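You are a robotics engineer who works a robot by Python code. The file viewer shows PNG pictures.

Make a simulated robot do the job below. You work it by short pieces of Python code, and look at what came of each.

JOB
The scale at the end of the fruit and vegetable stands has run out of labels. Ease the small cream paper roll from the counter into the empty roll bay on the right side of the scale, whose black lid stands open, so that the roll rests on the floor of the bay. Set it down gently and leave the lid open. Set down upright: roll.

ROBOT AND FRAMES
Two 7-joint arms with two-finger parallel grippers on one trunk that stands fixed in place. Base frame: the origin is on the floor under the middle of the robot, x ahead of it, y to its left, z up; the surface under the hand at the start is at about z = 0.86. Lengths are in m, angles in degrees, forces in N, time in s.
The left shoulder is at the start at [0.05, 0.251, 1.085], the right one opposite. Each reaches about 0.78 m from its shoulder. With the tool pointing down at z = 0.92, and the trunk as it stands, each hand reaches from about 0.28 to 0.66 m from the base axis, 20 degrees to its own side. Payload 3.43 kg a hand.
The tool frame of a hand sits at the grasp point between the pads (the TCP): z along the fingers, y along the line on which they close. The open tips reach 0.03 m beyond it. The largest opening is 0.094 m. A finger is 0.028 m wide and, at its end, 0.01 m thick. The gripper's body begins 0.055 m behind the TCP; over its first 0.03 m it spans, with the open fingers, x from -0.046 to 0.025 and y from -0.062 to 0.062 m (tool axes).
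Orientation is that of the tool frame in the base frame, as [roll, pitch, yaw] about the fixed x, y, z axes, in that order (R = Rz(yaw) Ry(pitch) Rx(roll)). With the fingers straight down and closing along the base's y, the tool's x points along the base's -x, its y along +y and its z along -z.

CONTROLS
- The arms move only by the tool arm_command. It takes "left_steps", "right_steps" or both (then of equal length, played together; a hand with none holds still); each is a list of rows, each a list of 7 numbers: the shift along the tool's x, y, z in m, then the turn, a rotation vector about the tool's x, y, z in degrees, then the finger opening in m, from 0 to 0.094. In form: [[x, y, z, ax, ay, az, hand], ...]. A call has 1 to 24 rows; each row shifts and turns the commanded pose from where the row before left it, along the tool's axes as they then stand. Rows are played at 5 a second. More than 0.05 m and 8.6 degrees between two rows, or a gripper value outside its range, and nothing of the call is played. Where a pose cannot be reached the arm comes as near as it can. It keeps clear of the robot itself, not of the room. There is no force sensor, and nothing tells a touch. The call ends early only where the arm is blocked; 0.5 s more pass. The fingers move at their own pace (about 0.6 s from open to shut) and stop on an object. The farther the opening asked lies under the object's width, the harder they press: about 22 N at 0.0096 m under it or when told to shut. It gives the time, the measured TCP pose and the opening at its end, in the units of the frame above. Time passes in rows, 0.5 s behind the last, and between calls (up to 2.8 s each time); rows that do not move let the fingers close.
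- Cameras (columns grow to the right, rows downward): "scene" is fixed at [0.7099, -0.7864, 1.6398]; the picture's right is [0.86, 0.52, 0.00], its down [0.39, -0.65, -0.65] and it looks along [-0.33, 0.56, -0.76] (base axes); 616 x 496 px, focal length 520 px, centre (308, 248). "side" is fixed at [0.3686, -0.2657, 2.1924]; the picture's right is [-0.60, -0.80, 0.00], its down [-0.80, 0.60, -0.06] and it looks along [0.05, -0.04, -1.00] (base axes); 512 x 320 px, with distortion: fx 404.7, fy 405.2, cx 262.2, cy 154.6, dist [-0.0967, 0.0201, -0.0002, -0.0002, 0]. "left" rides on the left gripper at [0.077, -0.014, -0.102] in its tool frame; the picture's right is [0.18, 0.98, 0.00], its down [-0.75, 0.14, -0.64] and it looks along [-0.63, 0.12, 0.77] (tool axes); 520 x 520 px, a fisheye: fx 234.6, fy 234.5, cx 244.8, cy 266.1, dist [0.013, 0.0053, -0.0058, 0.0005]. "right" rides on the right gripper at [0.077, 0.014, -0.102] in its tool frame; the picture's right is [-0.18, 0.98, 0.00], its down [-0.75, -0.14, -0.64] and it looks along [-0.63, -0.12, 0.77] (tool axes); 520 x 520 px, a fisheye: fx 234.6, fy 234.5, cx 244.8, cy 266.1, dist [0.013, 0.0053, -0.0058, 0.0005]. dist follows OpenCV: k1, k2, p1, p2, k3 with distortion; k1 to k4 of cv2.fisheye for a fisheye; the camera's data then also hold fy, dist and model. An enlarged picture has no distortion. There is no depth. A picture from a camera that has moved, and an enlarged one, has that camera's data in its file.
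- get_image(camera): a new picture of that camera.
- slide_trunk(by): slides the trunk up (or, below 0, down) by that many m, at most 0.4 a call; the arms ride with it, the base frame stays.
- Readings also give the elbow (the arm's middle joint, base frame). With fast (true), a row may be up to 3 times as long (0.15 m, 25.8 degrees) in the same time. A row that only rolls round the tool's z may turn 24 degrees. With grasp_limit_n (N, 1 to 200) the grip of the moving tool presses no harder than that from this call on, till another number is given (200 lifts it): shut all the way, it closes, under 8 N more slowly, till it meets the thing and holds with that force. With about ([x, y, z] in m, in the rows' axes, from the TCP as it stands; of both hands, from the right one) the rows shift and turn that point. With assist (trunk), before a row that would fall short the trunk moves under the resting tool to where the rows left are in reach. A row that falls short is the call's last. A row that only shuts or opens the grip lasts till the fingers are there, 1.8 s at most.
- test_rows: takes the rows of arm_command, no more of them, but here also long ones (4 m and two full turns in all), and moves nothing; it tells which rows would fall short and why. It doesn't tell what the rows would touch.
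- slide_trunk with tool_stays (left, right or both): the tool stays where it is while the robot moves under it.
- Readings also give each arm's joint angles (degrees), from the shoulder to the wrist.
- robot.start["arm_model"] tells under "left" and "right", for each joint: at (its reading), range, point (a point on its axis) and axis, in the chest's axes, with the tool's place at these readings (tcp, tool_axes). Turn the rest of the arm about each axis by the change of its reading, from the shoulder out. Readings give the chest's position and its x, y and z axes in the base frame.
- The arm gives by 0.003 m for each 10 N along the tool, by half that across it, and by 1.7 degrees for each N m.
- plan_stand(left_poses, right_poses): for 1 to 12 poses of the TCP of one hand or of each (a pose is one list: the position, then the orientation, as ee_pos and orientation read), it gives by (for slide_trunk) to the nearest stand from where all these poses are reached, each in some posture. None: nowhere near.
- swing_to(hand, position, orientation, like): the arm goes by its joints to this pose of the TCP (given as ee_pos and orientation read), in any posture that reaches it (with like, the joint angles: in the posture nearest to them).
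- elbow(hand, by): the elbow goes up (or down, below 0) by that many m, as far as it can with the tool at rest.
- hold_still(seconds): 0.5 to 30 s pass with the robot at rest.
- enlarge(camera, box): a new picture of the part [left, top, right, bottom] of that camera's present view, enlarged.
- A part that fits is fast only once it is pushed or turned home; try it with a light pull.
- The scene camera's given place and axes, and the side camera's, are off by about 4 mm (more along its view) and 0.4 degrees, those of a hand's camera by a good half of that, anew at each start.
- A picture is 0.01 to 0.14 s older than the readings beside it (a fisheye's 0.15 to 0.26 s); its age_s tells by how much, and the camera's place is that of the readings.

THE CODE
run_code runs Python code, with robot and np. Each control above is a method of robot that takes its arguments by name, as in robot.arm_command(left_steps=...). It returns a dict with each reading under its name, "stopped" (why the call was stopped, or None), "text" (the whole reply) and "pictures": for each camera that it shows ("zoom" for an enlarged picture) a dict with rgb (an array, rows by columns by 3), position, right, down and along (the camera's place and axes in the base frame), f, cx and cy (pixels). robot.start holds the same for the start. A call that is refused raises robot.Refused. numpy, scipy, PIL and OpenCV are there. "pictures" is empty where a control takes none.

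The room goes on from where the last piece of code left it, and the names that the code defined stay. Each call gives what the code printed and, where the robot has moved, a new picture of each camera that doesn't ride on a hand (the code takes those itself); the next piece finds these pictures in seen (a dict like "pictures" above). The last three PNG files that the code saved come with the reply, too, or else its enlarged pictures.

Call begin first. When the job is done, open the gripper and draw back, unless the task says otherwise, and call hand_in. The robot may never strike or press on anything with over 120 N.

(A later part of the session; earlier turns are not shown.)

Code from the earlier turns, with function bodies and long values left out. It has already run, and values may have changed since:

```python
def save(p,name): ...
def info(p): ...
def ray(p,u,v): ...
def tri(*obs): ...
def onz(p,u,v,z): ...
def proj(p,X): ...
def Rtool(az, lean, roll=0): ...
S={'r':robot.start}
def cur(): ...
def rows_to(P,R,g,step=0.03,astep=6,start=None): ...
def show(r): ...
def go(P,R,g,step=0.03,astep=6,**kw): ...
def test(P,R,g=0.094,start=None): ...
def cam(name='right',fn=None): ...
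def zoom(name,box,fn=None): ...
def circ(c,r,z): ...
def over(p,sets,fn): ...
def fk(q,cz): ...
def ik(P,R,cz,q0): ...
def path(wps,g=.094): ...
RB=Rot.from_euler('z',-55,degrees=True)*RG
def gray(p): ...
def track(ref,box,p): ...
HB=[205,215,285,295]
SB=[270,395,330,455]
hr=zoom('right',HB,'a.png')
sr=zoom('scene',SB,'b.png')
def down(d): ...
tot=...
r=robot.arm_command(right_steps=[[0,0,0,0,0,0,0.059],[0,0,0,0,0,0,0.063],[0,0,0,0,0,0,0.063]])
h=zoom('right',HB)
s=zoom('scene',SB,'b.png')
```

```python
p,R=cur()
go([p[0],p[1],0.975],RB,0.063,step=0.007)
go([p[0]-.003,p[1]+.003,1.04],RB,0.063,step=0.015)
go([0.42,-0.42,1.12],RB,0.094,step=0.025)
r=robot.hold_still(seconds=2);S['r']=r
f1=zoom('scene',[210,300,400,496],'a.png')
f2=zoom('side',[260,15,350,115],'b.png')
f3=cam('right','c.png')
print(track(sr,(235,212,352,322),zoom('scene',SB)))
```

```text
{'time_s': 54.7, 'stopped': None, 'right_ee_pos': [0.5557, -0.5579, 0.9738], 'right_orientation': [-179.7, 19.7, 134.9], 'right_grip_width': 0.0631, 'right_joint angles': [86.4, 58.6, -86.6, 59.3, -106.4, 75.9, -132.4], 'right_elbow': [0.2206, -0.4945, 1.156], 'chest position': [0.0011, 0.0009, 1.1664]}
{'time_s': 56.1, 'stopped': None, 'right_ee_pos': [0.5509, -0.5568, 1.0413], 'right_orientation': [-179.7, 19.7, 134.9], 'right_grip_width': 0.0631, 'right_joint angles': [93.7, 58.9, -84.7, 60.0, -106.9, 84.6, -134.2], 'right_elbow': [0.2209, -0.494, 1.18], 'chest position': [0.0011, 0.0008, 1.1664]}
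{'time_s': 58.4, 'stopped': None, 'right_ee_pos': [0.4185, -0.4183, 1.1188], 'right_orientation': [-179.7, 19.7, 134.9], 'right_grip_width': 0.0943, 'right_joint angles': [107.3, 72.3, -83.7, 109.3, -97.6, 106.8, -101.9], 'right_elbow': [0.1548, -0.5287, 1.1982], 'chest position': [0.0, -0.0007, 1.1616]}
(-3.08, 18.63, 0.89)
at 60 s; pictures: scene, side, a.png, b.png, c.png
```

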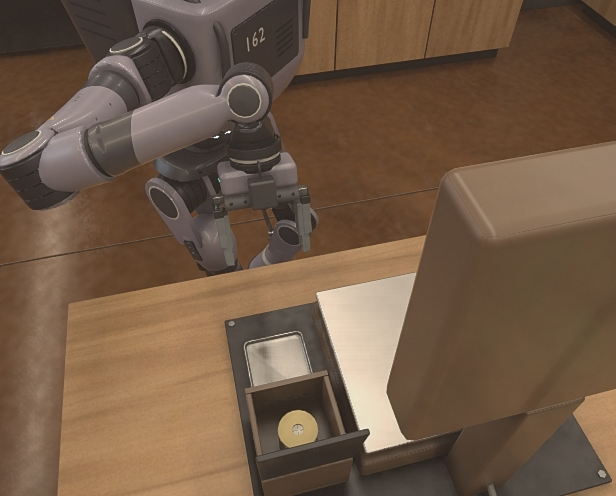

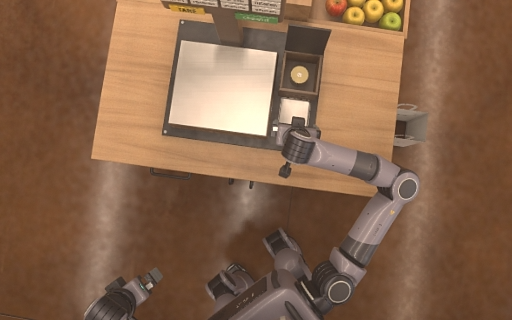

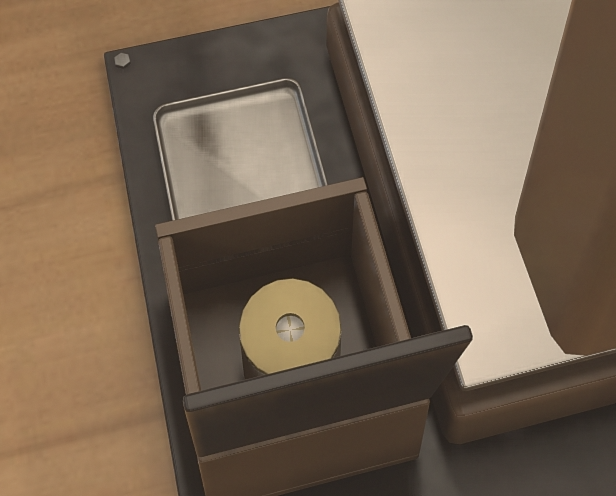

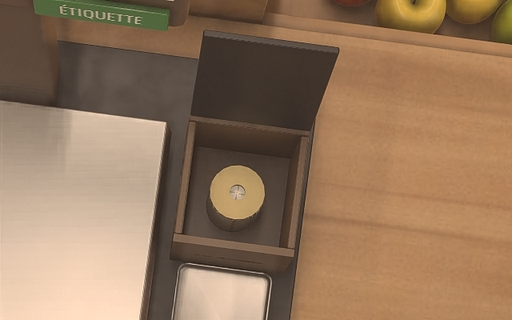

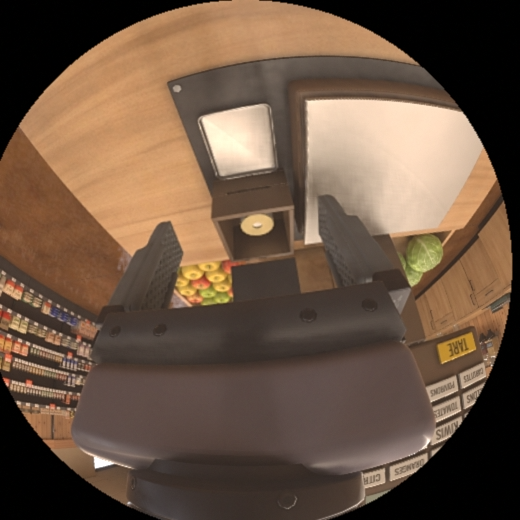

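Request:
hand_in()

```text
Handed in.
```

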